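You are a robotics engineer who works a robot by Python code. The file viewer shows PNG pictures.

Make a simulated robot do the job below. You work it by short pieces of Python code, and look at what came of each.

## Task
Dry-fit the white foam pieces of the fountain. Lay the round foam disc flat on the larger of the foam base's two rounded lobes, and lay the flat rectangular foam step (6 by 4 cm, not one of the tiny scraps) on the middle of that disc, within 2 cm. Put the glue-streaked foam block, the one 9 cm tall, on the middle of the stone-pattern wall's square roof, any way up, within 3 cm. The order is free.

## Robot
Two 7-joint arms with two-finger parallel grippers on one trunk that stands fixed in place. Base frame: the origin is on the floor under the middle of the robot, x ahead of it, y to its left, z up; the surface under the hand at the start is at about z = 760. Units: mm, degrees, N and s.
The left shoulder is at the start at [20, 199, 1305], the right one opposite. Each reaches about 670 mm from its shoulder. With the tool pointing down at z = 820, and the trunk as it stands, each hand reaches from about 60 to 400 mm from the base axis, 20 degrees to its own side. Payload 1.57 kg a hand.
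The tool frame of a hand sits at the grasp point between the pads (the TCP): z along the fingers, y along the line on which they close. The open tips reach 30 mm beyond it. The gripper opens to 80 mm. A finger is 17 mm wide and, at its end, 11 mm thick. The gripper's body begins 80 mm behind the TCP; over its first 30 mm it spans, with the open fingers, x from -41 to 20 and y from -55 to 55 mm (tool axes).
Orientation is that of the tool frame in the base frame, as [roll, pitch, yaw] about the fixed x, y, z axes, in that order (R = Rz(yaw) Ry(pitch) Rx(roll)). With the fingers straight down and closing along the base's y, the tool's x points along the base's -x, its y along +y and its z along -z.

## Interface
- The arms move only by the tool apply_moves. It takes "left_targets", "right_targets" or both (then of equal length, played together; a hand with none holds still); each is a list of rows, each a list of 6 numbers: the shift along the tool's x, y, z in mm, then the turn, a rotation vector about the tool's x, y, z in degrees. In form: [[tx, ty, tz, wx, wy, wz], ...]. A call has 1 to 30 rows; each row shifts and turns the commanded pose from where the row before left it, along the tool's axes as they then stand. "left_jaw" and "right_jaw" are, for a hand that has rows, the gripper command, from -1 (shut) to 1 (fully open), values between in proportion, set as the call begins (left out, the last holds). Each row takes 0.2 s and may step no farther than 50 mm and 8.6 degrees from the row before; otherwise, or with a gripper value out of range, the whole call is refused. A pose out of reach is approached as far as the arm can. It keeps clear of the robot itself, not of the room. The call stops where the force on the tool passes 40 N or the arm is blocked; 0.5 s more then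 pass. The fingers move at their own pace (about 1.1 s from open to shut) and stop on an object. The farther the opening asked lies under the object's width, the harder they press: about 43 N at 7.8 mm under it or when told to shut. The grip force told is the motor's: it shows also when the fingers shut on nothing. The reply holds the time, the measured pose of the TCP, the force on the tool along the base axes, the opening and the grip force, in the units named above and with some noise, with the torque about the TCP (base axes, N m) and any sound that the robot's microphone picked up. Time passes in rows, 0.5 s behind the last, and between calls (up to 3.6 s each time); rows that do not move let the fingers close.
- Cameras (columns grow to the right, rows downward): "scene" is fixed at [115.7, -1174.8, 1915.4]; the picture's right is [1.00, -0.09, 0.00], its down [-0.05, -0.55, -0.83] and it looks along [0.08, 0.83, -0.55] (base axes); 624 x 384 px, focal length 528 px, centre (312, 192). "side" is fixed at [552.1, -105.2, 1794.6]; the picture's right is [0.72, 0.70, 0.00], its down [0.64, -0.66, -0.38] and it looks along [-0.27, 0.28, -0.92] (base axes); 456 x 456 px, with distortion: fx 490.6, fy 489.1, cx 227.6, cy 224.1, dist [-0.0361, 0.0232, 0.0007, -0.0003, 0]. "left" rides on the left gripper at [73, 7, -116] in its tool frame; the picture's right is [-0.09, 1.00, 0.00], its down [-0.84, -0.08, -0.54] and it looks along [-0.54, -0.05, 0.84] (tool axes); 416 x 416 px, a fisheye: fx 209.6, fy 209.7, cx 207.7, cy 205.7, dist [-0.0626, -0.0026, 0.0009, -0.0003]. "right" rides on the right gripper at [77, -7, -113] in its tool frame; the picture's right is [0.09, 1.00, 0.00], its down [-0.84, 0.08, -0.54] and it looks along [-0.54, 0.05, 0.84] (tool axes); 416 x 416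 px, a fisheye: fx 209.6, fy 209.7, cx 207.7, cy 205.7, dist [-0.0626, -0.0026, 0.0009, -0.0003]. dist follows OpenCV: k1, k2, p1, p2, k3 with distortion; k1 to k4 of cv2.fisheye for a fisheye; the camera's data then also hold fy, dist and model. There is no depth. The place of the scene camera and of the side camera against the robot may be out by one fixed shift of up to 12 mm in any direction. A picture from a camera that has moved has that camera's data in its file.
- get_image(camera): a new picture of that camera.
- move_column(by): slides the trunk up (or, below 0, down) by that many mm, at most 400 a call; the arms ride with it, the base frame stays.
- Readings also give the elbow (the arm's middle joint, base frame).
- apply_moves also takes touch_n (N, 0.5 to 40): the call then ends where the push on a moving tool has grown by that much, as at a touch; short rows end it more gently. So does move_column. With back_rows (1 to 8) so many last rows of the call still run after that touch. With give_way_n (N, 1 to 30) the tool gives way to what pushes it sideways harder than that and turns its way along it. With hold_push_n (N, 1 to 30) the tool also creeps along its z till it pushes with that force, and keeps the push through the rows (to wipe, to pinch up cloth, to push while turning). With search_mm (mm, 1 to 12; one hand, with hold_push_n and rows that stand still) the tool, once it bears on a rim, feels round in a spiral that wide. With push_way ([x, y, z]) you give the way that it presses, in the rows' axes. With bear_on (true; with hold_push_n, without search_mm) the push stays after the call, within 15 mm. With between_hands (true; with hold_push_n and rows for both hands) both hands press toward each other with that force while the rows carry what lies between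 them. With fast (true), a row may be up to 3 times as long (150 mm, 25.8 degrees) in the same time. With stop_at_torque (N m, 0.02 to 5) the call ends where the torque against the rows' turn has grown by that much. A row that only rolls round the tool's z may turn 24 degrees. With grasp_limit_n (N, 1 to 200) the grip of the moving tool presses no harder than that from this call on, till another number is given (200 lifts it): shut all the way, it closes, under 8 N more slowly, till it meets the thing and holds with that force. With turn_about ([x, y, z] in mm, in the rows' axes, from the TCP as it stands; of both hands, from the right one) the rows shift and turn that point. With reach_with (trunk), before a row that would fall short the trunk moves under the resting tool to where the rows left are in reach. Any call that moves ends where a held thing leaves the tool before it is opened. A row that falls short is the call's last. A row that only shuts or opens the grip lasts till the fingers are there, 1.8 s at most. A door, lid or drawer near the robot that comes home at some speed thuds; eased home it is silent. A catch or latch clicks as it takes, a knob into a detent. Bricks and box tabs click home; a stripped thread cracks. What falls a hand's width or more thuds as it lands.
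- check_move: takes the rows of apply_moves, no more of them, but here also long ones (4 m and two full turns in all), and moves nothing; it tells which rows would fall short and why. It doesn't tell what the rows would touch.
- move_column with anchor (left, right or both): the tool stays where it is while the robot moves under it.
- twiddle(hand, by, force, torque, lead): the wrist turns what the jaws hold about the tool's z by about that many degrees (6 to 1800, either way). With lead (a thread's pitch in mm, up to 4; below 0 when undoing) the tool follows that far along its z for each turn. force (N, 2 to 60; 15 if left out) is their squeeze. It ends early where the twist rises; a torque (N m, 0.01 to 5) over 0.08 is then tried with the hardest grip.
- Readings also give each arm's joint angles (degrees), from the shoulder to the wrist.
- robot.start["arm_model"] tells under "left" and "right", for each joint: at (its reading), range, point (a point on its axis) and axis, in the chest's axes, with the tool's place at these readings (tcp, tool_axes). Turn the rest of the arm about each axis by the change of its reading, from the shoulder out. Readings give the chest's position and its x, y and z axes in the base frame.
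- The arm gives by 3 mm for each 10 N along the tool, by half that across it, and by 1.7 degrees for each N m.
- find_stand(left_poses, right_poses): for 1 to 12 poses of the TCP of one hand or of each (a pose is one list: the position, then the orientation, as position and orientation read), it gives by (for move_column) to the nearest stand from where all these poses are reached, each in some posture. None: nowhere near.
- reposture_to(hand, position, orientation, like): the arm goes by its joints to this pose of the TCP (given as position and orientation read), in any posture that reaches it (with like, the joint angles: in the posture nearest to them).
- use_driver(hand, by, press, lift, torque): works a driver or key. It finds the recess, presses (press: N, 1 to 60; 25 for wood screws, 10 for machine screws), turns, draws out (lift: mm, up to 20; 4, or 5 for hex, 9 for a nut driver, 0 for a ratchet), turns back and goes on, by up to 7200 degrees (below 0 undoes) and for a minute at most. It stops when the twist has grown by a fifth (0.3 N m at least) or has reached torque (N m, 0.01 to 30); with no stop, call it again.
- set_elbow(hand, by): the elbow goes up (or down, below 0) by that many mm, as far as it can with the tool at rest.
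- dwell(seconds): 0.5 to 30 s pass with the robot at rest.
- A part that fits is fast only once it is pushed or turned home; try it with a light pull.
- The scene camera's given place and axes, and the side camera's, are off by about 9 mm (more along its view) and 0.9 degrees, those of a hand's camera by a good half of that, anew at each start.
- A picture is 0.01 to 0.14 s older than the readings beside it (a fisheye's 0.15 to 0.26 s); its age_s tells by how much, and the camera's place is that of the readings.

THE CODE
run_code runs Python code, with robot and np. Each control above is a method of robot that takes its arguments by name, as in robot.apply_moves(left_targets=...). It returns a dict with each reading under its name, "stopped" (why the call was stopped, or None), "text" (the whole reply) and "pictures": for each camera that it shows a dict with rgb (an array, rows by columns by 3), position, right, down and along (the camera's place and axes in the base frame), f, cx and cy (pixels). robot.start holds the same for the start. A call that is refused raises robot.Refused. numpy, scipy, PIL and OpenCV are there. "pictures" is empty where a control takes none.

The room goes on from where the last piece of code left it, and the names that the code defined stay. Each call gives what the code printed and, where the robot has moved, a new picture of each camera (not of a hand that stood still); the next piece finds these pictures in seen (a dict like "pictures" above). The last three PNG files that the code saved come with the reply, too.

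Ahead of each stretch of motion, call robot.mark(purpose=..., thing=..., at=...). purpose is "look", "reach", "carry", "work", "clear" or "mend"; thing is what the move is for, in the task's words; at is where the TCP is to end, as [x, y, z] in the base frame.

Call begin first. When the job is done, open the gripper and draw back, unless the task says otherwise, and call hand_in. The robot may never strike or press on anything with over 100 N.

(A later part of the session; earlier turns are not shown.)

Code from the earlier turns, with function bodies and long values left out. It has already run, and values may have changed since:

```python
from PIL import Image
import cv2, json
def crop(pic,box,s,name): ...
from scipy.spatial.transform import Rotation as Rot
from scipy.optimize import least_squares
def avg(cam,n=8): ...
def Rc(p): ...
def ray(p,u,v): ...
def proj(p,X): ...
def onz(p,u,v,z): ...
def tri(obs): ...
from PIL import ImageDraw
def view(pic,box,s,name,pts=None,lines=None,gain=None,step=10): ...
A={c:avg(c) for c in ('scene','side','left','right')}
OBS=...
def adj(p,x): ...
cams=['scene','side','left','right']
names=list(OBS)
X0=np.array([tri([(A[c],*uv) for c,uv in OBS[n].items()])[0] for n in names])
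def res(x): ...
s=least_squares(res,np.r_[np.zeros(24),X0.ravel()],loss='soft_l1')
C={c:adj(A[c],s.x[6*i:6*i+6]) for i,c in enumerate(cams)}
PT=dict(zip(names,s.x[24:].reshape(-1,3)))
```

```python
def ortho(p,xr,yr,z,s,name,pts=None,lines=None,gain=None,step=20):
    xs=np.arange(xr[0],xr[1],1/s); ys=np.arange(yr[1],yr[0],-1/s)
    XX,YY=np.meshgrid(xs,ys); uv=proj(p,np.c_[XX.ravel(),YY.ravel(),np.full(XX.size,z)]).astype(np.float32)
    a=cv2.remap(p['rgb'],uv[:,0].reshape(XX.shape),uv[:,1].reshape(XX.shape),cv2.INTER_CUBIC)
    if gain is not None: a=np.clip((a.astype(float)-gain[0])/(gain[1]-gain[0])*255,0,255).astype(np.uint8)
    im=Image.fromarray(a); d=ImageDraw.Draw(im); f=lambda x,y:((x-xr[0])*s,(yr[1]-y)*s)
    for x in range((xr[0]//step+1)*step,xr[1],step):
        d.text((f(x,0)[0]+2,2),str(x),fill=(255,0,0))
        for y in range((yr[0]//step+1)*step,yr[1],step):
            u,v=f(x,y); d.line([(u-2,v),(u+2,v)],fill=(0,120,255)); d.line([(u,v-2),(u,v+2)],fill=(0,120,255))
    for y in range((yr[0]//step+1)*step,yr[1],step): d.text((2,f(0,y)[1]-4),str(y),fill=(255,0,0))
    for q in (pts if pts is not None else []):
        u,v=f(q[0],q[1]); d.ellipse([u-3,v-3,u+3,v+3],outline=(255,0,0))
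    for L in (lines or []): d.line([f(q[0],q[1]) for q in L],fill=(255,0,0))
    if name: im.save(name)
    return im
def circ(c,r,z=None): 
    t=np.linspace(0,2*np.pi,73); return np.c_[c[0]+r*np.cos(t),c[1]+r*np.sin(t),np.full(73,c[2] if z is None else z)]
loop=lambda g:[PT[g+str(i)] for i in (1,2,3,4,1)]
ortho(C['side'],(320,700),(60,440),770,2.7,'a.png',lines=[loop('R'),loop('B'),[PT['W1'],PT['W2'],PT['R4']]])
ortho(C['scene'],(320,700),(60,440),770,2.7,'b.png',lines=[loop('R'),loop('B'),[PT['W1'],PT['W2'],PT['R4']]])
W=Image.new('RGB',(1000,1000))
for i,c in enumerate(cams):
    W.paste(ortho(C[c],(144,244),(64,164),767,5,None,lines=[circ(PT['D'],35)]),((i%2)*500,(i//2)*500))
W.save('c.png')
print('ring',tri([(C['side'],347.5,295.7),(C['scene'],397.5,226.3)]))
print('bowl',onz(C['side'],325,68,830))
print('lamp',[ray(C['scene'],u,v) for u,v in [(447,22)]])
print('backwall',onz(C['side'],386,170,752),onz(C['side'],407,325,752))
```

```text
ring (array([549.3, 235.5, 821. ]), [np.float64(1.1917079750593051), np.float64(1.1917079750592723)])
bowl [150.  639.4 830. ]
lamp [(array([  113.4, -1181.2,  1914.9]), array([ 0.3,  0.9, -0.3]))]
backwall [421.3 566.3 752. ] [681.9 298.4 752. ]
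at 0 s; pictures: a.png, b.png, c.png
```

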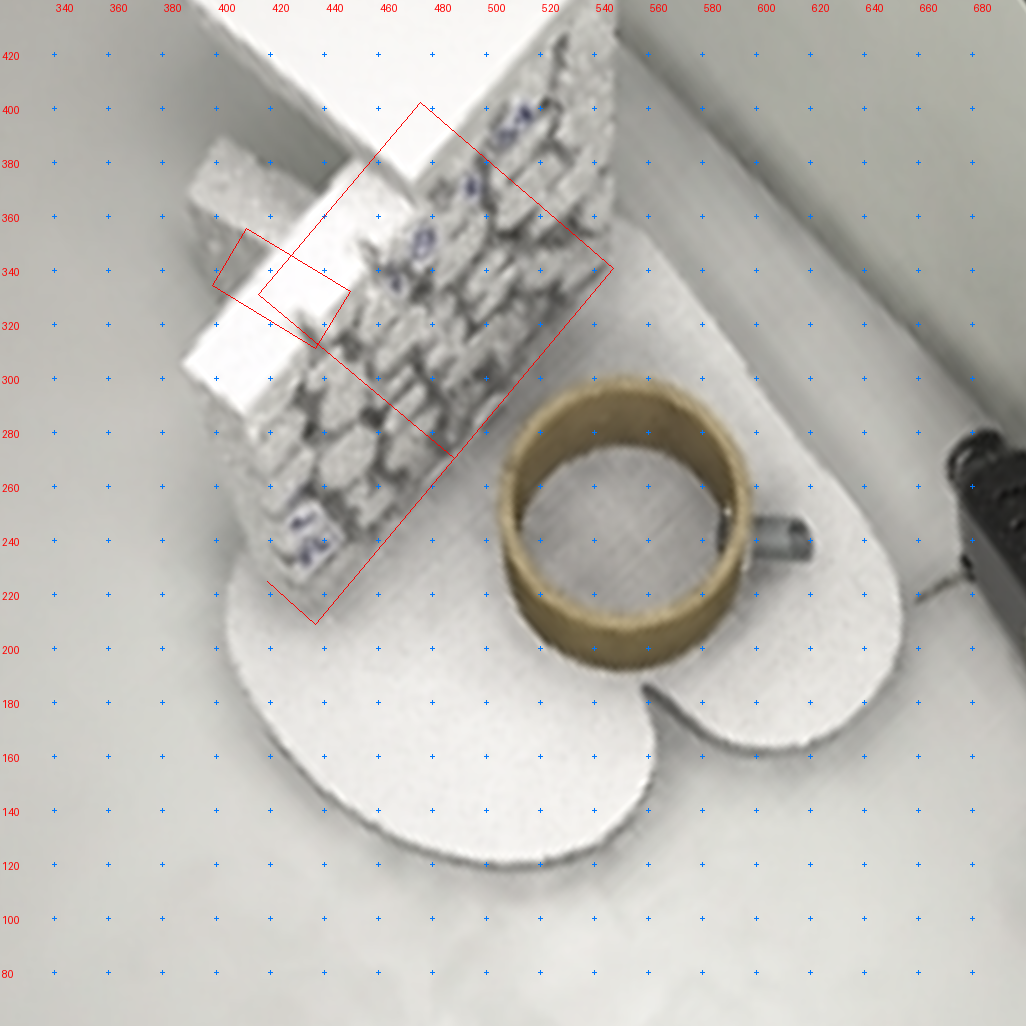

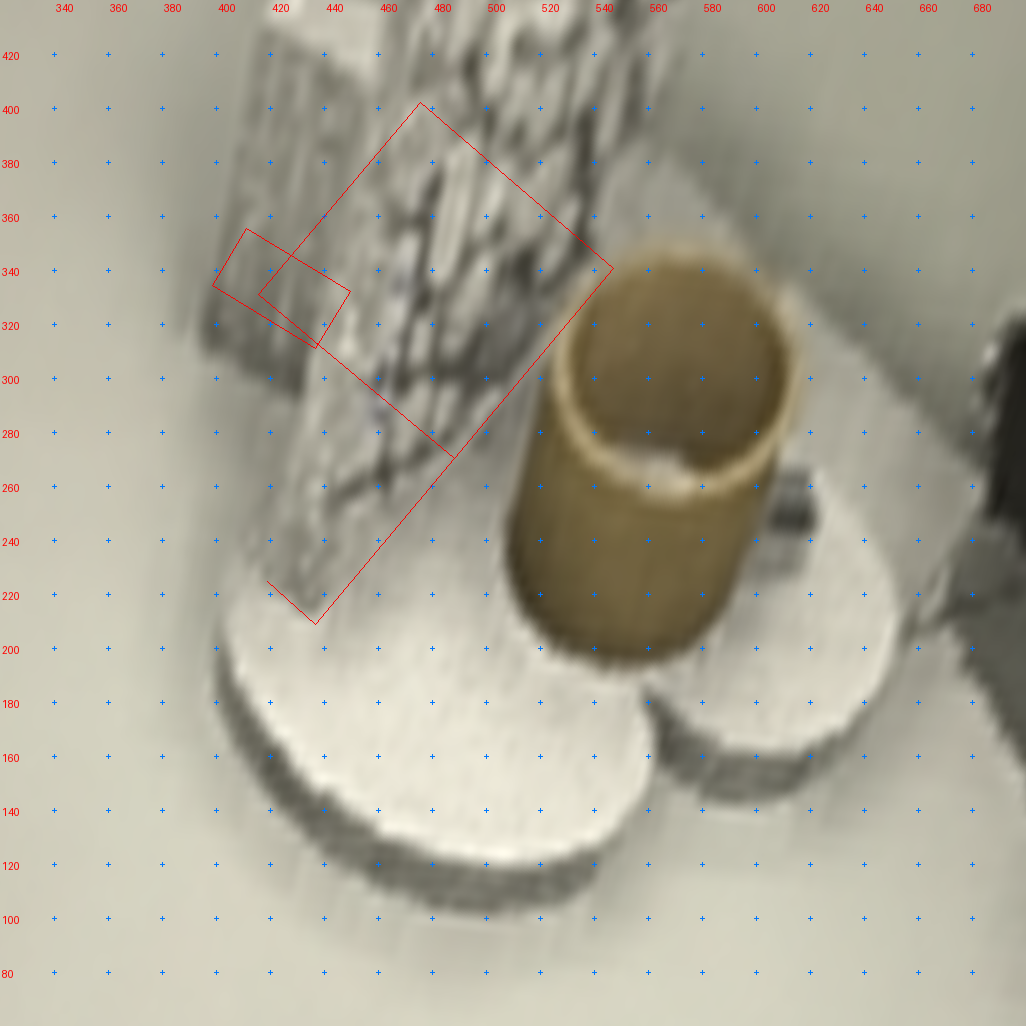

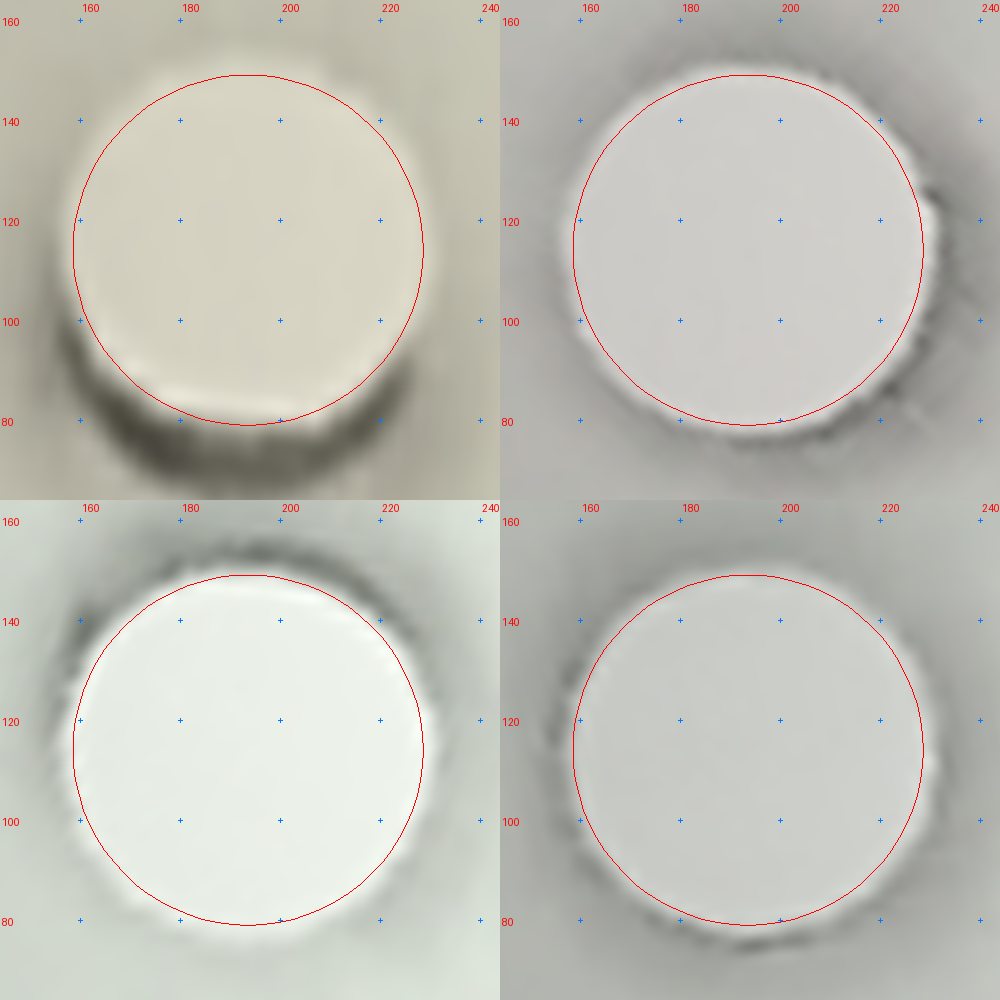

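```python
def Rht(h,t,roll=0):
    # heading h, tilt t from straight down toward heading
    R0=np.diag([-1.,1,-1])
    return Rot.from_euler('z',h,degrees=True).as_matrix()@Rot.from_euler('y',-t,degrees=True).as_matrix()@R0@Rot.from_euler('z',roll,degrees=True).as_matrix()
def rpy(R): return list(Rot.from_matrix(R).as_euler('xyz',degrees=True))
def pose(p,h,t): return [float(x) for x in list(p)+rpy(Rht(h,t))]
print(Rht(0,30))
def fs(**k):
    try:
        r=robot.find_stand(**k); return r['text']
    except Exception as e: return str(e)
for t in (10,20,25,30,35,40):
    print(t,'L place',fs(left_poses=[pose([495-25*np.sin(np.radians(t)),162,800],20,t)]))
    print(t,'L step',fs(left_poses=[pose([418,-47,785],-53,t)]))
    print(t,'L disc',fs(left_poses=[pose([185,120,785],-30,t)]))
for t in (40,50,60):
    print(t,'R place',fs(right_poses=[pose([480,153,808],37,t)]))
for t in (45,55,65):
    print(t,'L block',fs(left_poses=[pose([420,336,820],-31,t)]),'|',fs(left_poses=[pose([482,335,1055],-31,t)]))
for uv in [(205,203),(167,165),(180,192),(272,136),(104,143),(265,53),(147,56)]:
    o,d=ray(C['scene'],*uv); print(uv,[o+d*(y-o[1])/d[1] for y in (-400,-100,0,400)])
view(A['right'],(0,0,416,416),2,'a.png',step=50)
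view(A['side'],(0,0,456,456),2,'b.png',step=50)
view(A['left'],(0,0,416,416),2,'c.png',step=50)
```

```text
[[-0.9  0.   0.5]
 [ 0.   1.   0. ]
 [-0.5  0.  -0.9]]
10 L place by: -300.0
10 L step by: -300.0
10 L disc by: 0.0
20 L place by: -300.0
20 L step by: -300.0
20 L disc by: 0.0
25 L place by: -300.0
25 L step by: -400.0
25 L disc by: 0.0
30 L place by: -300.0
30 L step by: -300.0
30 L disc by: 0.0
35 L place by: -300.0
35 L step by: -300.0
35 L disc by: 0.0
40 L place by: -200.0
40 L step by: -200.0
40 L disc by: 0.0
40 R place by: None
50 R place by: -300.0
60 R place by: -400.0
45 L block by: -200.0 | by: -100.0
55 L block by: -300.0 | by: -100.0
65 L block by: -300.0 | by: -100.0
(205, 203) [array([   1.4, -400. , 1392.1]), array([ -41.6, -100. , 1191.4]), array([ -55.9,    0. , 1124.5]), array([-113.2,  400. ,  856.8])]
(167, 165) [array([ -51.8, -400. , 1472.9]), array([-115.3, -100. , 1303.1]), array([-136.5,    0. , 1246.5]), array([-221.1,  400. , 1020.2])]
(180, 192) [array([ -38.2, -400. , 1418.1]), array([ -96.4, -100. , 1227.4]), array([-115.8,    0. , 1163.8]), array([-193.5,  400. ,  909.4])]
(272, 136) [array([ 125. , -400. , 1516.6]), array([ 129.5, -100. , 1363.6]), array([ 131. ,    0. , 1312.6]), array([ 136.9,  400. , 1108.7])]
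(104, 143) [array([-143.9, -400. , 1519.7]), array([-242.8, -100. , 1367.9]), array([-275.7,    0. , 1317.3]), array([-407.5,  400. , 1115. ])]
(265, 53) [array([ 121.1, -400. , 1656.2]), array([ 124.1, -100. , 1556.9]), array([ 125.1,    0. , 1523.8]), array([ 129. ,  400. , 1391.3])]
(147, 56) [array([ -52.3, -400. , 1658.6]), array([-115.9, -100. , 1560.2]), array([-137.1,    0. , 1527.4]), array([-222. ,  400. , 1396.2])]
at 0 s; pictures: scene, side, a.png, b.png, c.png
```

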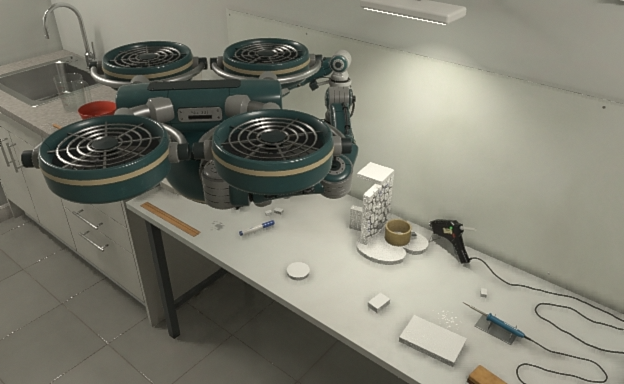

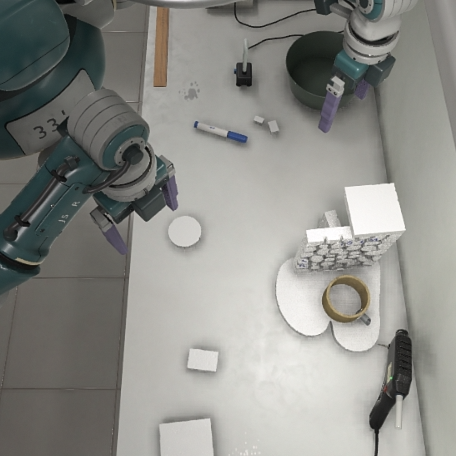

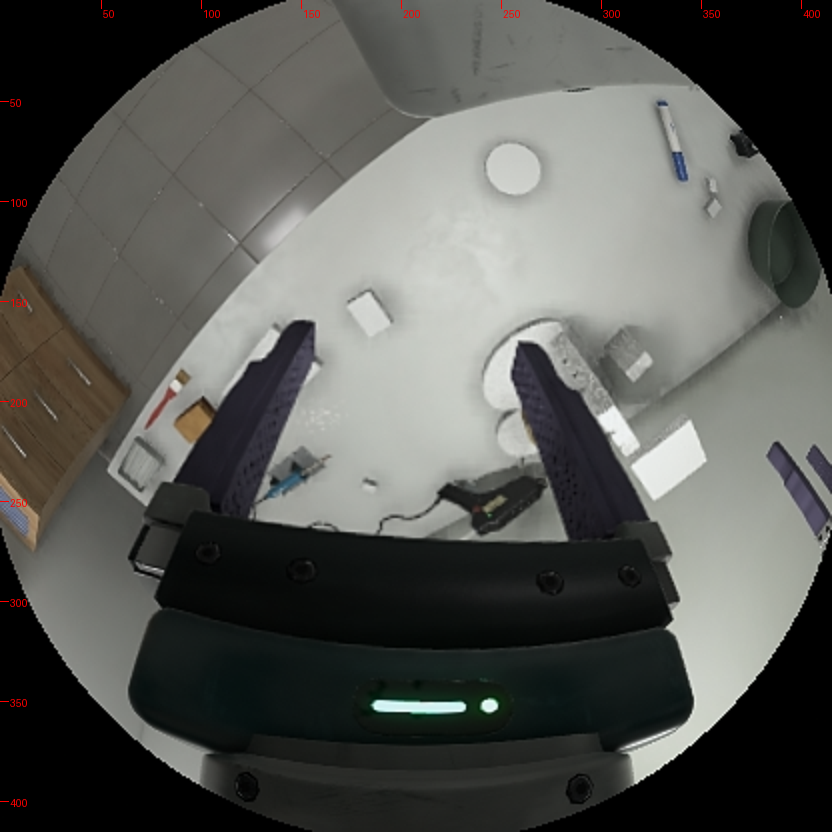

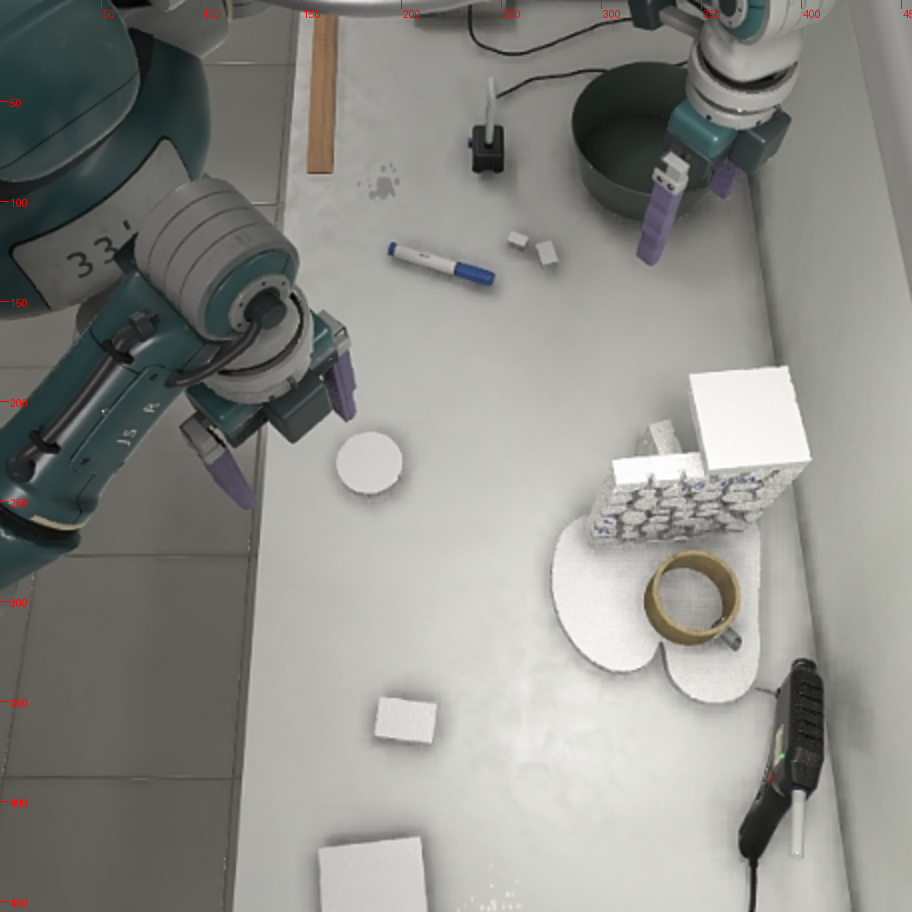

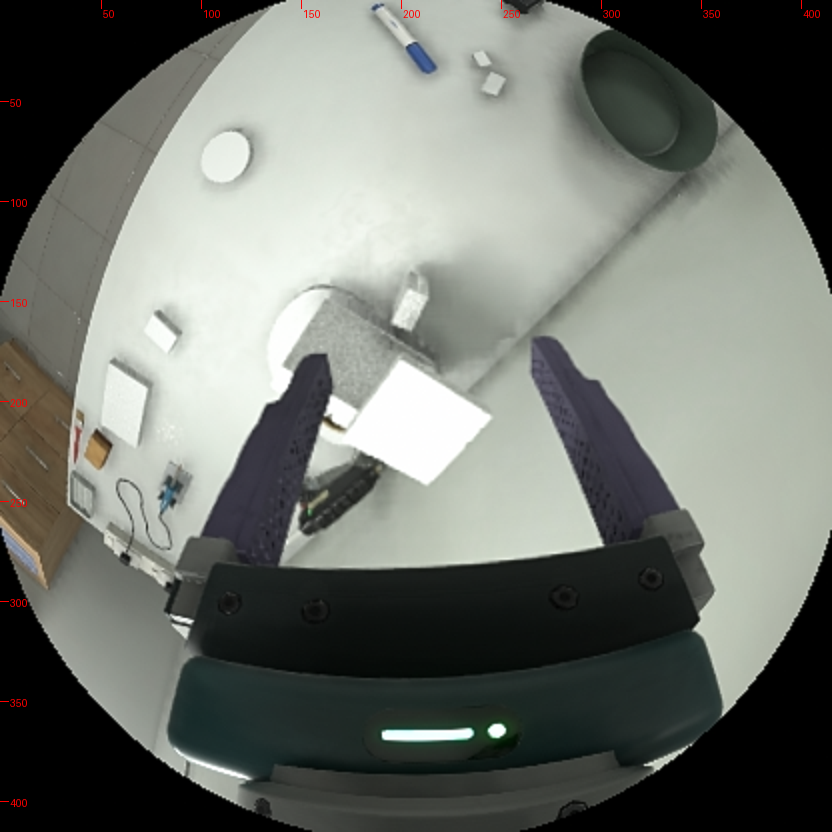

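```python
AM=robot.start['arm_model']
def fk(hand,q,chest):
    m=AM[hand]; pts=[np.array(p) for p in m['point']]; ax=[np.array(a) for a in m['axis']]
    R=np.eye(3);t=np.zeros(3);out=[]
    for i in range(7):
        Ri=Rot.from_rotvec(ax[i]/np.linalg.norm(ax[i])*np.radians(q[i]-m['at'][i])).as_matrix()
        out.append(R@pts[i]+t+chest)
        t=R@(pts[i]-Ri@pts[i])+t; R=R@Ri
    return R@np.array(m['tcp'])+t+chest, R@np.array(m['tool_axes']).T, out
def ik(hand,p,R,cz,q0):
    m=AM[hand]; lo,hi=np.array(m['range']).T; q0=np.clip(q0,lo+1,hi-1); ch=np.array([0,0,cz])
    def r(q):
        pp,RR,_=fk(hand,q,ch); return np.r_[pp-p,Rot.from_matrix(RR@R.T).as_rotvec()*300,(q-q0)*0.01]
    s=least_squares(r,q0,bounds=(lo,hi)); _,_,o=fk(hand,s.x,ch)
    return s.x,np.linalg.norm(s.fun[:6]),o[3],o[5]
qL=np.array(robot.start['left_joint angles']); qR=np.array(robot.start['right_joint angles'])
def tip2tcp(tip,R,d=26): return np.array(tip,float)-d*R[:,2]
cands=[('disc','left',(194,114,762),-30,30),('disc','left',(194,114,762),-60,30),('disc','left',(194,114,762),-30,20),('place','left',(495,165,777),20,30),('place','left',(495,165,777),20,20),('step','left',(424,-55,762),-53,30),
('block','left',(424,333,810),-31,50),('roof','left',(485,333,1045),-31,50),('Rstep','right',(424,-55,763),37,50),('Rplace','right',(495,165,790),37,50),('Rplace','right',(495,165,790),37,45)]
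for cz in (1304.6,1200,1150,1100,1050,1000):
    print('chest',cz)
    for n,hd,tip,h,t in cands:
        R=Rht(h,t); q,e,el,wr=ik(hd,tip2tcp(tip,R),R,cz,qL if hd=='left' else qR)
        if e<3: print('  ',n,h,t,q.round(),round(e,1),el.round(),wr.round())
ST=robot.start
def cur(hand,st=None):
    st=st or ST
    return np.array(st[hand+'_position']),Rot.from_euler('xyz',st[hand+'_orientation'],degrees=True).as_matrix()
def row(p0,R0,p1,R1): return [float(x) for x in np.r_[R0.T@(p1-p0),np.degrees(Rot.from_matrix(R0.T@R1).as_rotvec())]]
p0,R0=cur('left'); R1=Rht(-30,30); p1=tip2tcp((194,114,762),R1); R2=Rht(20,30); p2=tip2tcp((495,165,777),R2)
r=robot.check_move(left_targets=[row(p0,R0,p1,R1),row(p1,R1,p2,R2)]); print(r['text']); print(r.keys())
```

```text
chest 1304.6
   disc -30 30 [ -5.  39. -66.  96. -17. -37.  54.] 0.0 [  12.  330. 1103.] [ 92. 173. 966.]
   disc -60 30 [  5.  45. -70.  92.  24. -23.  -0.] 0.0 [  45.  350. 1119.] [135. 216. 966.]
   disc -30 20 [  8.  38. -76.  99.   1. -49.  50.] 0.0 [  54.  328. 1104.] [124. 154. 984.]
   roof -31 50 [ 32.  59. -27.  74.  95. -50. -44.] 0.0 [ 109.  399. 1205.] [ 330.  426. 1197.]
chest 1200
   disc -30 30 [  9.  54. -81. 129. -10. -59.  61.] 0.0 [  50.  378. 1042.] [ 92. 173. 966.]
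   disc -60 30 [ 15.  62. -76. 125.  20. -39.  17.] 0.0 [  60.  398. 1071.] [135. 216. 966.]
   disc -30 20 [ 18.  50. -81. 130.   9. -70.  54.] 0.0 [  77.  365. 1036.] [124. 154. 984.]
   place 20 30 [ 50.  15. -70.  56.  25. -61.  70.] 0.0 [ 208.  238. 1055.] [384. 125. 981.]
   place 20 20 [ 57.  10. -71.  39.  42. -60.  55.] 0.0 [ 226.  216. 1077.] [419. 137. 999.]
   step -53 30 [ 48.   2. -74.  52.  52. -44.  -5.] 0.0 [ 203.  184. 1045.] [353.  39. 966.]
   block -31 50 [  7.  45.  -7.  67.  94. -45. -67.] 0.0 [  67.  366. 1033.] [269. 426. 962.]
   roof -31 50 [ 49.  67. -33.  81.  96. -61. -31.] 0.0 [ 114.  414. 1147.] [ 330.  426. 1197.]
   Rstep 37 50 [ 35.  32. -78.  80.   8. -20.  46.] 0.0 [ 148. -305. 1026.] [ 280. -164.  915.]
chest 1150
   disc -30 30 [ 15.  58. -83. 142.  -5. -69.  60.] 0.0 [  61.  389. 1008.] [ 92. 173. 966.]
   disc -60 30 [ 22.  68. -79. 137.  23. -45.  20.] 0.0 [  67.  412. 1048.] [135. 216. 966.]
   disc -30 20 [ 23.  53. -80. 142.  14. -80.  55.] 0.0 [ 89. 373. 999.] [124. 154. 984.]
   place 20 30 [ 53.  21. -68.  69.  27. -72.  70.] 0.0 [ 212.  260. 1018.] [384. 125. 981.]
   place 20 20 [ 59.  17. -68.  56.  42. -72.  59.] 0.0 [ 228.  244. 1038.] [419. 137. 999.]
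   step -53 30 [ 52.   8. -73.  67.  50. -54.   3.] 0.0 [ 213.  207. 1006.] [353.  39. 966.]
   block -31 50 [  3.  51.  -3.  80.  90. -48. -54.] 0.0 [ 54. 383. 999.] [269. 426. 962.]
   roof -31 50 [ 59.  66. -33.  80.  94. -70. -27.] 0.0 [ 125.  412. 1112.] [ 330.  426. 1197.]
   Rstep 37 50 [ 44.  39. -84.  94.  12. -28.  52.] 0.0 [ 162. -329. 1005.] [ 280. -164.  915.]
chest 1100
   place 20 30 [ 57.  24. -66.  78.  31. -81.  69.] 0.0 [218. 273. 986.] [384. 125. 981.]
   place 20 20 [ 63.  20. -66.  65.  44. -81.  60.] 0.0 [ 233.  259. 1005.] [419. 137. 999.]
   step -53 30 [ 56.  11. -71.  77.  51. -62.   8.] 0.0 [223. 220. 973.] [353.  39. 966.]
   block -31 50 [  2.  50.   8.  89.  82. -58. -44.] 0.0 [ 51. 385. 951.] [269. 426. 962.]
   roof -31 50 [ 70.  63. -33.  75.  91. -79. -25.] 0.0 [ 142.  405. 1080.] [ 330.  426. 1197.]
   Rstep 37 50 [ 51.  44. -86. 105.  19. -36.  51.] 0.0 [ 170. -345.  982.] [ 280. -164.  915.]
   Rplace 37 50 [  69.  -14. -100.   44.   40.  -31.   51.] 0.0 [ 228. -115. 1014.] [351.  56. 942.]
   Rplace 37 45 [ 70. -19. -97.  35.  54. -33.  35.] 0.0 [ 223.  -97. 1022.] [362.  65. 957.]
chest 1050
   place 20 30 [ 63.  25. -64.  84.  36. -89.  69.] 0.0 [227. 280. 957.] [384. 125. 981.]
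   place 20 20 [ 69.  22. -64.  70.  48. -89.  61.] 0.0 [239. 266. 976.] [419. 137. 999.]
   step -53 30 [ 61.  12. -69.  83.  54. -70.  11.] 0.0 [234. 226. 943.] [353.  39. 966.]
   block -31 50 [ 45.  86. -63.  95. 120. -29. -45.] 0.0 [  57.  436. 1030.] [269. 426. 962.]
   roof -31 50 [ 84.  58. -35.  68.  88. -88. -24.] 0.0 [ 161.  394. 1056.] [ 330.  426. 1197.]
   Rstep 37 50 [ 58.  47. -85. 114.  27. -42.  49.] 0.0 [ 176. -356.  956.] [ 280. -164.  915.]
   Rplace 37 50 [ 75. -10. -95.  56.  42. -40.  51.] 0.0 [ 243. -133.  987.] [351.  56. 942.]
   Rplace 37 45 [ 76. -14. -93.  48.  53. -42.  40.] 0.0 [ 240. -117.  995.] [362.  65. 957.]
chest 1000
   place 20 30 [ 69.  26. -63.  86.  41. -95.  68.] 0.0 [235. 282. 931.] [384. 125. 981.]
   place 20 20 [ 75.  22. -63.  72.  51. -95.  60.] 0.0 [245. 268. 951.] [419. 137. 999.]
   step -53 30 [ 67.  12. -66.  87.  59. -77.  13.] 0.0 [244. 226. 916.] [353.  39. 966.]
   block -31 50 [ 58.  89. -67.  99. 116. -37. -36.] 0.0 [ 49. 438. 994.] [269. 426. 962.]
   roof -31 50 [ 98.  52. -39.  55.  84. -95. -27.] 0.0 [ 177.  376. 1043.] [ 330.  426. 1197.]
   Rstep 37 50 [ 64.  49. -80. 120.  37. -49.  45.] 0.0 [ 180. -362.  926.] [ 280. -164.  915.]
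   Rplace 37 50 [ 81.  -8. -91.  62.  47. -46.  48.] 0.0 [ 250. -141.  962.] [351.  56. 942.]
   Rplace 37 45 [ 82. -12. -89.  54.  56. -50.  39.] 0.0 [ 247. -126.  969.] [362.  65. 957.]
left hand would fall short: row 2 (row 2: the arm is stretched; short by 39.0 mm and 6.0 degrees; the last pose is in reach with the trunk moved by -150.0 mm; with reach_with the robot looks for a place from which the rows are in reach)
dict_keys(['stopped', 'text', 'left hand would fall short', 'pictures'])
at 0 s; pictures: scene, side
```

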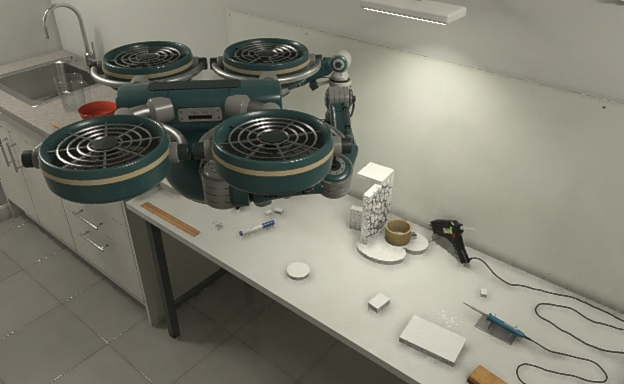

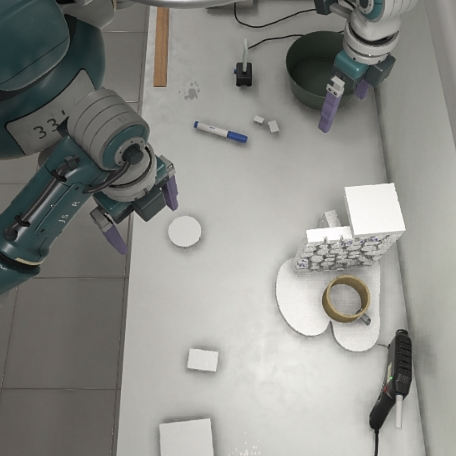

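```python
def totool(p,pos,R):
    q=dict(p); q['position']=R.T@(p['position']-pos)
    for k in ('right','down','along'): q[k]=R.T@p[k]
    return q
pL,RL=cur('left')
T0=totool(A['left'],pL,RL); T1=totool(C['left'],pL,RL)
print(T0['position'],T1['position'])
def fing(w=40,s=(1,-1)):
    L=[]
    for sg in s:
        L.append([[8.5,sg*w,z] for z in np.linspace(-70,30,11)]+[[-8.5,sg*w,z] for z in np.linspace(30,-70,11)])
        L.append([[8.5,sg*w,30],[8.5,sg*(w+11),30],[8.5,sg*(w+11),0]])
    return L
view(T1,(90,150,350,300),4,'a.png',lines=fing(),gain=(0,160))
pR,RR=cur('right')
view(C['side'],(300,40,400,140),9,'b.png',lines=[np.array(l)@RL.T+pL for l in fing()])
view(C['side'],(80,150,190,260),8,'c.png',lines=[np.array(l)@RR.T+pR for l in fing()])
dz=np.array([0,0,130.])
seq=[((260,230,900),-25,15),((194,114,810),-45,28),((194,114,762),-45,28),((200,112,810),-45,28),((370,100,820),0,28),((480,150,820),20,28),((493,166,777),20,28),((460,140,840),20,28),((424,-55,810),-53,28),((424,-55,762),-53,28),((424,-55,820),-53,28),((493,166,790),20,28),((400,110,870),20,28),((310,200,850),0,35),((350,375,830),-31,50),((424,333,810),-31,50),((350,378,830),-31,50),((350,378,1070),-31,50),((485,333,1070),-31,50),((485,333,1045),-31,50)]
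for rpark in ([295,-7,1201],[300,-190,1201]):
    rows=[];p,R=pL,RL
    for tip,h,t in seq:
        R1=Rht(h,t);p1=tip2tcp(tip,R1)+dz; rows.append(row(p,R,p1,R1)); p,R=p1,R1
    rr=[row(pR,RR,np.array(rpark,float),RR)]+[[0]*6]*(len(rows)-1)
    try: print(robot.check_move(left_targets=rows,right_targets=rr)['text'])
    except Exception as e: print(e)
```

```text
[  74.7    6.2 -117.2] [  75.1    4.9 -115.1]
left hand would fall short: row 2, 3, 4, 5, 13 (row 2: joint 4 at its end (1 is at the shoulder); short by 150.0 mm and 22.0 degrees; another posture of the arm reaches the last pose; with reach_with the robot looks for a place from which the rows are in reach)
left hand would fall short: row 2, 3, 4, 5 (row 2: joint 4 at its end (1 is at the shoulder); short by 150.0 mm and 22.0 degrees; another posture of the arm reaches the last pose; with reach_with the robot looks for a place from which the rows are in reach)
right hand would fall short: row 1, 2, 3, 4, 5, 6, 7, 8, 9, 10, 11, 12, 13, 14, 15, 16, 17, 18, 19, 20 (row 1: the arm would meet the robot's body; short by 159.0 mm and 0.0 degrees; the last pose is in reach with the trunk moved by 100.0 mm; with reach_with the robot looks for a place from which the rows are in reach)
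at 0 s; pictures: scene, side, a.png, b.png, c.png
```

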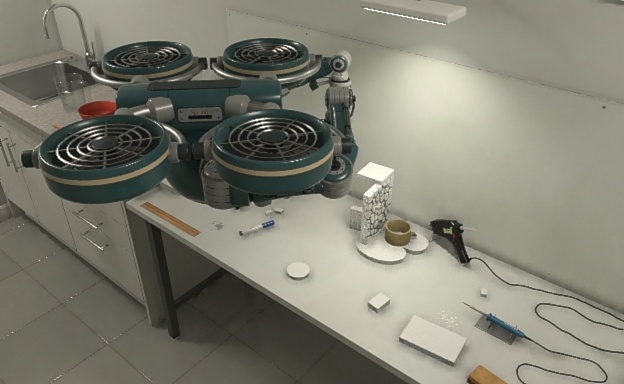

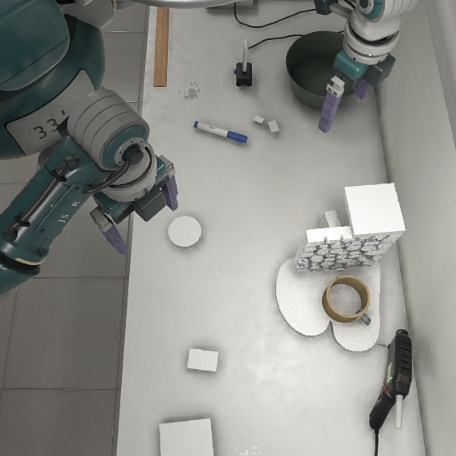

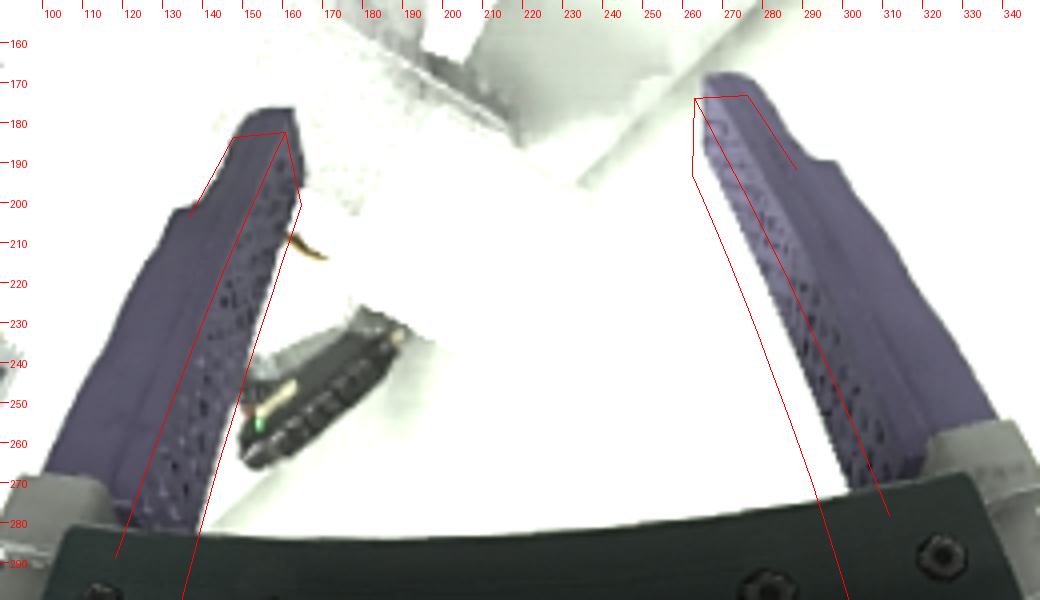

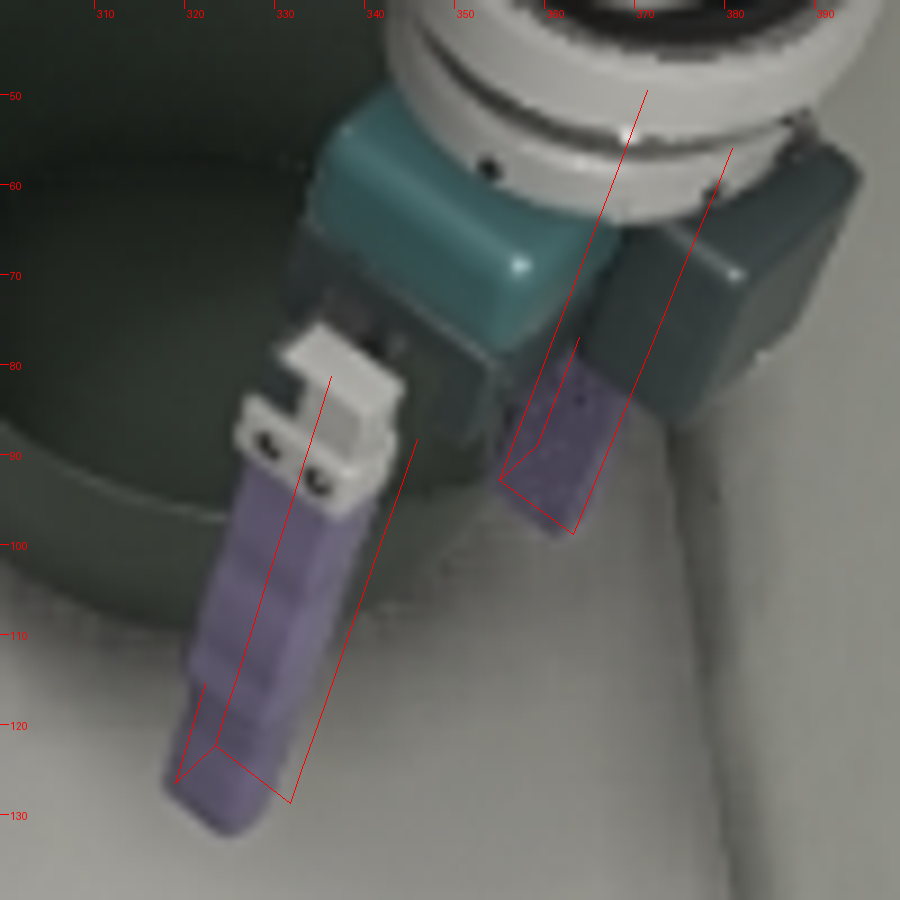

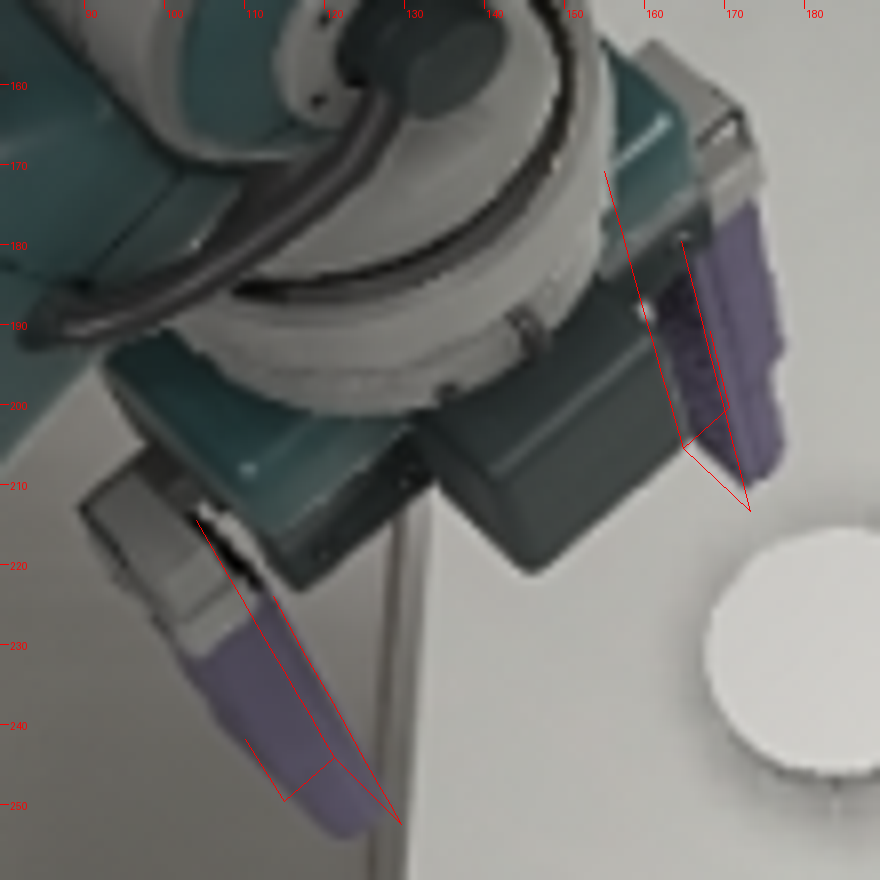

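```python
TR=totool(C['right'],pR,RR)
view(TR,(80,140,340,290),4,'a.png',lines=fing(),gain=(0,160))
view(T1,(130,160,180,215),16,'b.png',gain=(0,255),step=5)
view(T1,(250,155,300,210),16,'c.png',gain=(0,255),step=5)
```

```text
at 0 s; pictures: a.png, b.png, c.png
```

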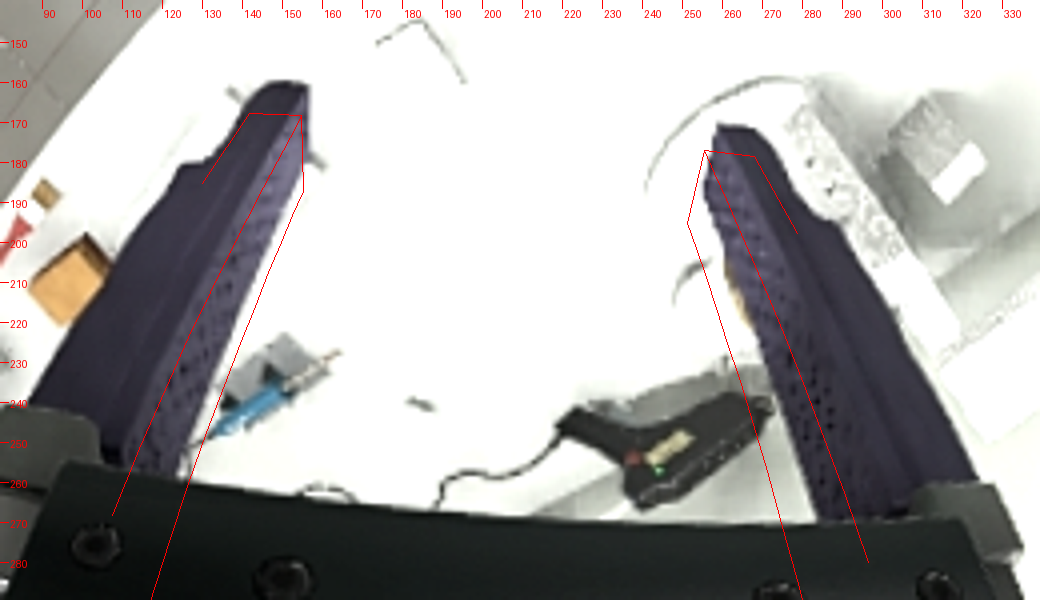

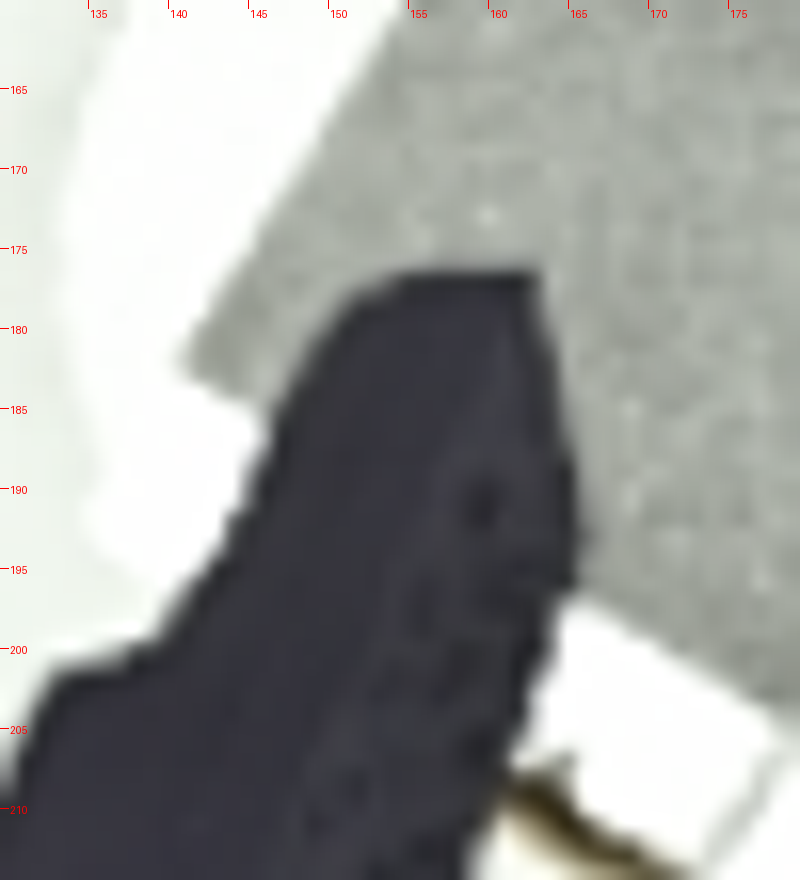

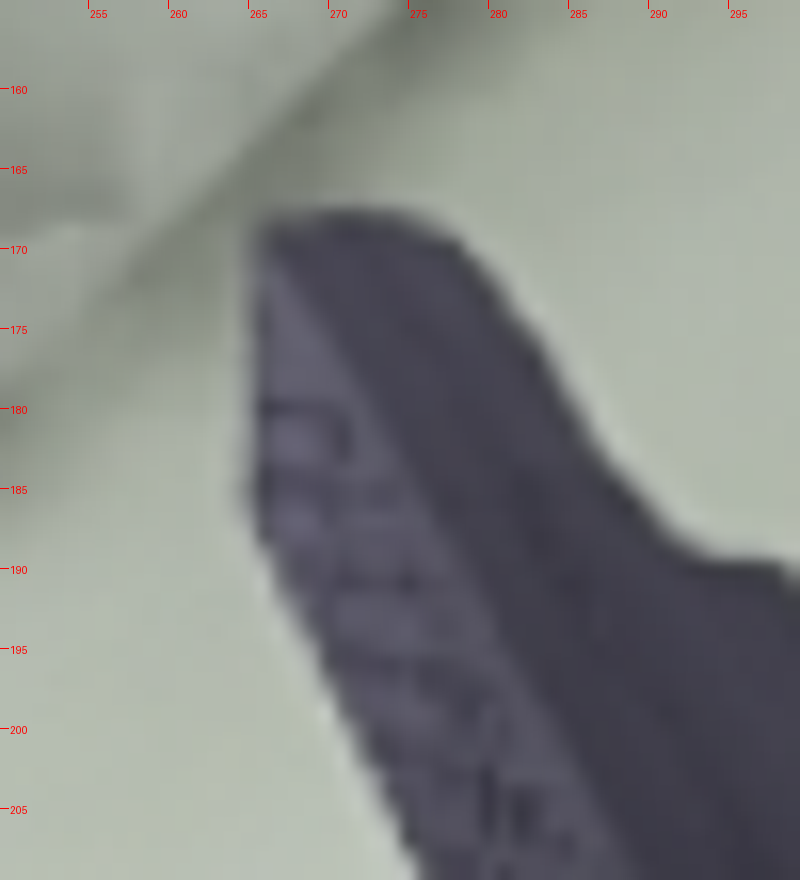

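```python
# views: name -> (camera name, picture, tool pose or None)
VIEWS={'scene':('scene',A['scene'],None),'side':('side',A['side'],None),'left':('left',A['left'],(pL,RL)),'right':('right',A['right'],(pR,RR))}
TC0={'left':totool(A['left'],pL,RL),'right':totool(A['right'],pR,RR)}
FOBS=[('left','left',8.5,-40,(163.1,176.3)),('left','left',-8.5,-40,(165.8,195)),('left','left',8.5,40,(265.2,168)),('left','left',-8.5,40,(265,186.7)),
('right','right',8.5,-40,(156.2,159.8)),('right','right',-8.5,-40,(156.3,179)),('right','right',8.5,40,(258.8,170)),('right','right',-8.5,40,(255.2,187)),
('side','left',-8.5,-40,(329.7,128.9)),('side','left',8.5,40,(353.9,93.2)),('side','left',-8.5,40,(362,99.5)),('side','right',-8.5,40,(173,210.75)),('side','right',-8.5,-40,(126.75,251.4))]
def fromtool(t,pos,R,rgb=None):
    q=dict(t); q['position']=R@t['position']+pos
    for k in ('right','down','along'): q[k]=R@t[k]
    if rgb is not None: q['rgb']=rgb
    return q
ZP={}  # known heights
def BA():
    global C,PT,TC,FO
    names=list(OBS); hv=[v for v in VIEWS if VIEWS[v][2] is not None]
    n0=26+6*len(hv)
    def build(x):
        d={c:x[6*i:6*i+6] for i,c in enumerate(cams)}
        TC={c:adj(TC0[c],d[c]) for c in TC0}; C={}; TP={}
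        for v,(c,p,tp) in VIEWS.items():
            if tp is None: C[v]=adj(p,d[c])
            else:
                e=x[26+6*hv.index(v):][:6]; TP[v]=(tp[0]+e[:3],Rot.from_rotvec(np.radians(e[3:])).as_matrix()@tp[1])
                C[v]=fromtool(TC[c],*TP[v],p['rgb'])
        return C,TC,TP
    Ci,_,_=build(np.zeros(n0))
    X0=np.array([PT[n] if n in PT else tri([(Ci[c],*uv) for c,uv in OBS[n].items()])[0] for n in names])
    def res(x):
        C,TC,TP=build(x); r=[]; X=x[n0:].reshape(-1,3)
        for n,Xi in zip(names,X):
            for c,uv in OBS[n].items(): r+=list((proj(C[c],Xi)[0]-uv)/0.45)
            if n in ZP: r.append((Xi[2]-ZP[n][0])/ZP[n][1])
        for v,h,fx,fy,uv in FOBS:
            p,R=TP[h]; r+=list((proj(C[v],R@np.array([fx+x[24],fy,30+x[25]])+p)[0]-uv)/0.7)
        for i,c in enumerate(cams):
            sp,sr=(8,0.55) if i<2 else (3,0.4)
            r+=list(x[6*i:6*i+3]/sp)+list(x[6*i+3:6*i+6]/sr)
        r+=[x[24]/3,x[25]/0.7]
        r+=list((x[26:n0].reshape(-1,6)/[.4,.4,.4,.08,.08,.08]).ravel())
        return np.array(r)
    s=least_squares(res,np.r_[np.zeros(n0),X0.ravel()],loss='soft_l1',f_scale=2)
    C,TC,_=build(s.x); PT=dict(zip(names,s.x[n0:].reshape(-1,3))); FO=s.x[24:26]
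    print(s.x[:24].reshape(4,6).round(2).tolist(),'finger',FO,'rms',np.std(s.fun).round(2),'max',np.abs(s.fun).max().round(1))
    for g in 'RSB':
        q=[PT[g+str(i)] for i in (1,2,3,4)]
        print(g,np.mean(q,0),[(float(round(np.linalg.norm(q[(i+1)%4]-q[i]),1)),float(round(np.degrees(np.arctan2(*(q[(i+1)%4]-q[i])[[1,0]])),1))) for i in range(4)])
    print({n:PT[n] for n in names if n[0] not in 'RSB'})
BA()
def chk(seq,dz=0,st=None):
    rows=[];p,R=cur('left',st)
    for tip,h,t in seq:
        R1=Rht(h,t);p1=tip2tcp(tip,R1)+[0,0,dz]; rows.append(row(p,R,p1,R1)); p,R=p1,R1
    return robot.check_move(left_targets=rows)['text']
for h in (-40,-20,0):
    print(h,chk([((290,260,980),h/2,12),((194,114,810),h,25),((194,114,762),h,25),((200,112,810),h,25),((340,120,890),10,25),((480,150,950),20,25)]))
```

```text
[[0.12, -3.57, -3.54, 0.54, 0.1, -0.3], [-7.2, -3.77, -5.0, 0.12, -0.29, 0.54], [-0.2, -4.17, 0.31, 0.38, 0.33, -0.04], [-5.0, 1.46, -3.96, -0.51, -0.53, -0.86]] finger [3.7 0.1] rms 0.6 max 2.2
R [481.  334.9 993.1] [(92.3, 50.0), (93.4, -40.3), (91.2, -129.4), (94.3, 140.4)]
S [426.  -53.3 774.6] [(57.0, 37.4), (37.3, -51.5), (58.2, -142.8), (37.2, 126.6)]
B [424.1 332.6 847.1] [(24.2, 59.8), (44.6, -31.2), (24.6, -121.3), (44.1, 148.3)]
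{'D': array([196.1, 114. , 771.3]), 'sc': array([148.5, 458.4, 771.2]), 'mk': array([ 85. , 364.5, 770.5]), 'sc2': array([756.2, -38.3, 768.9]), 'L1': array([ 453.6, -196.7,  775. ]), 'L2': array([ 515. , -120.9,  775.5]), 'W1': array([419.2, 224.4, 973.8]), 'W2': array([437. , 208.4, 973.9]), 'N': array([557.7, 187.4, 775.9])}
-40 every row is in reach
-20 every row is in reach
0 every row is in reach
at 0 s; pictures: scene, side
```

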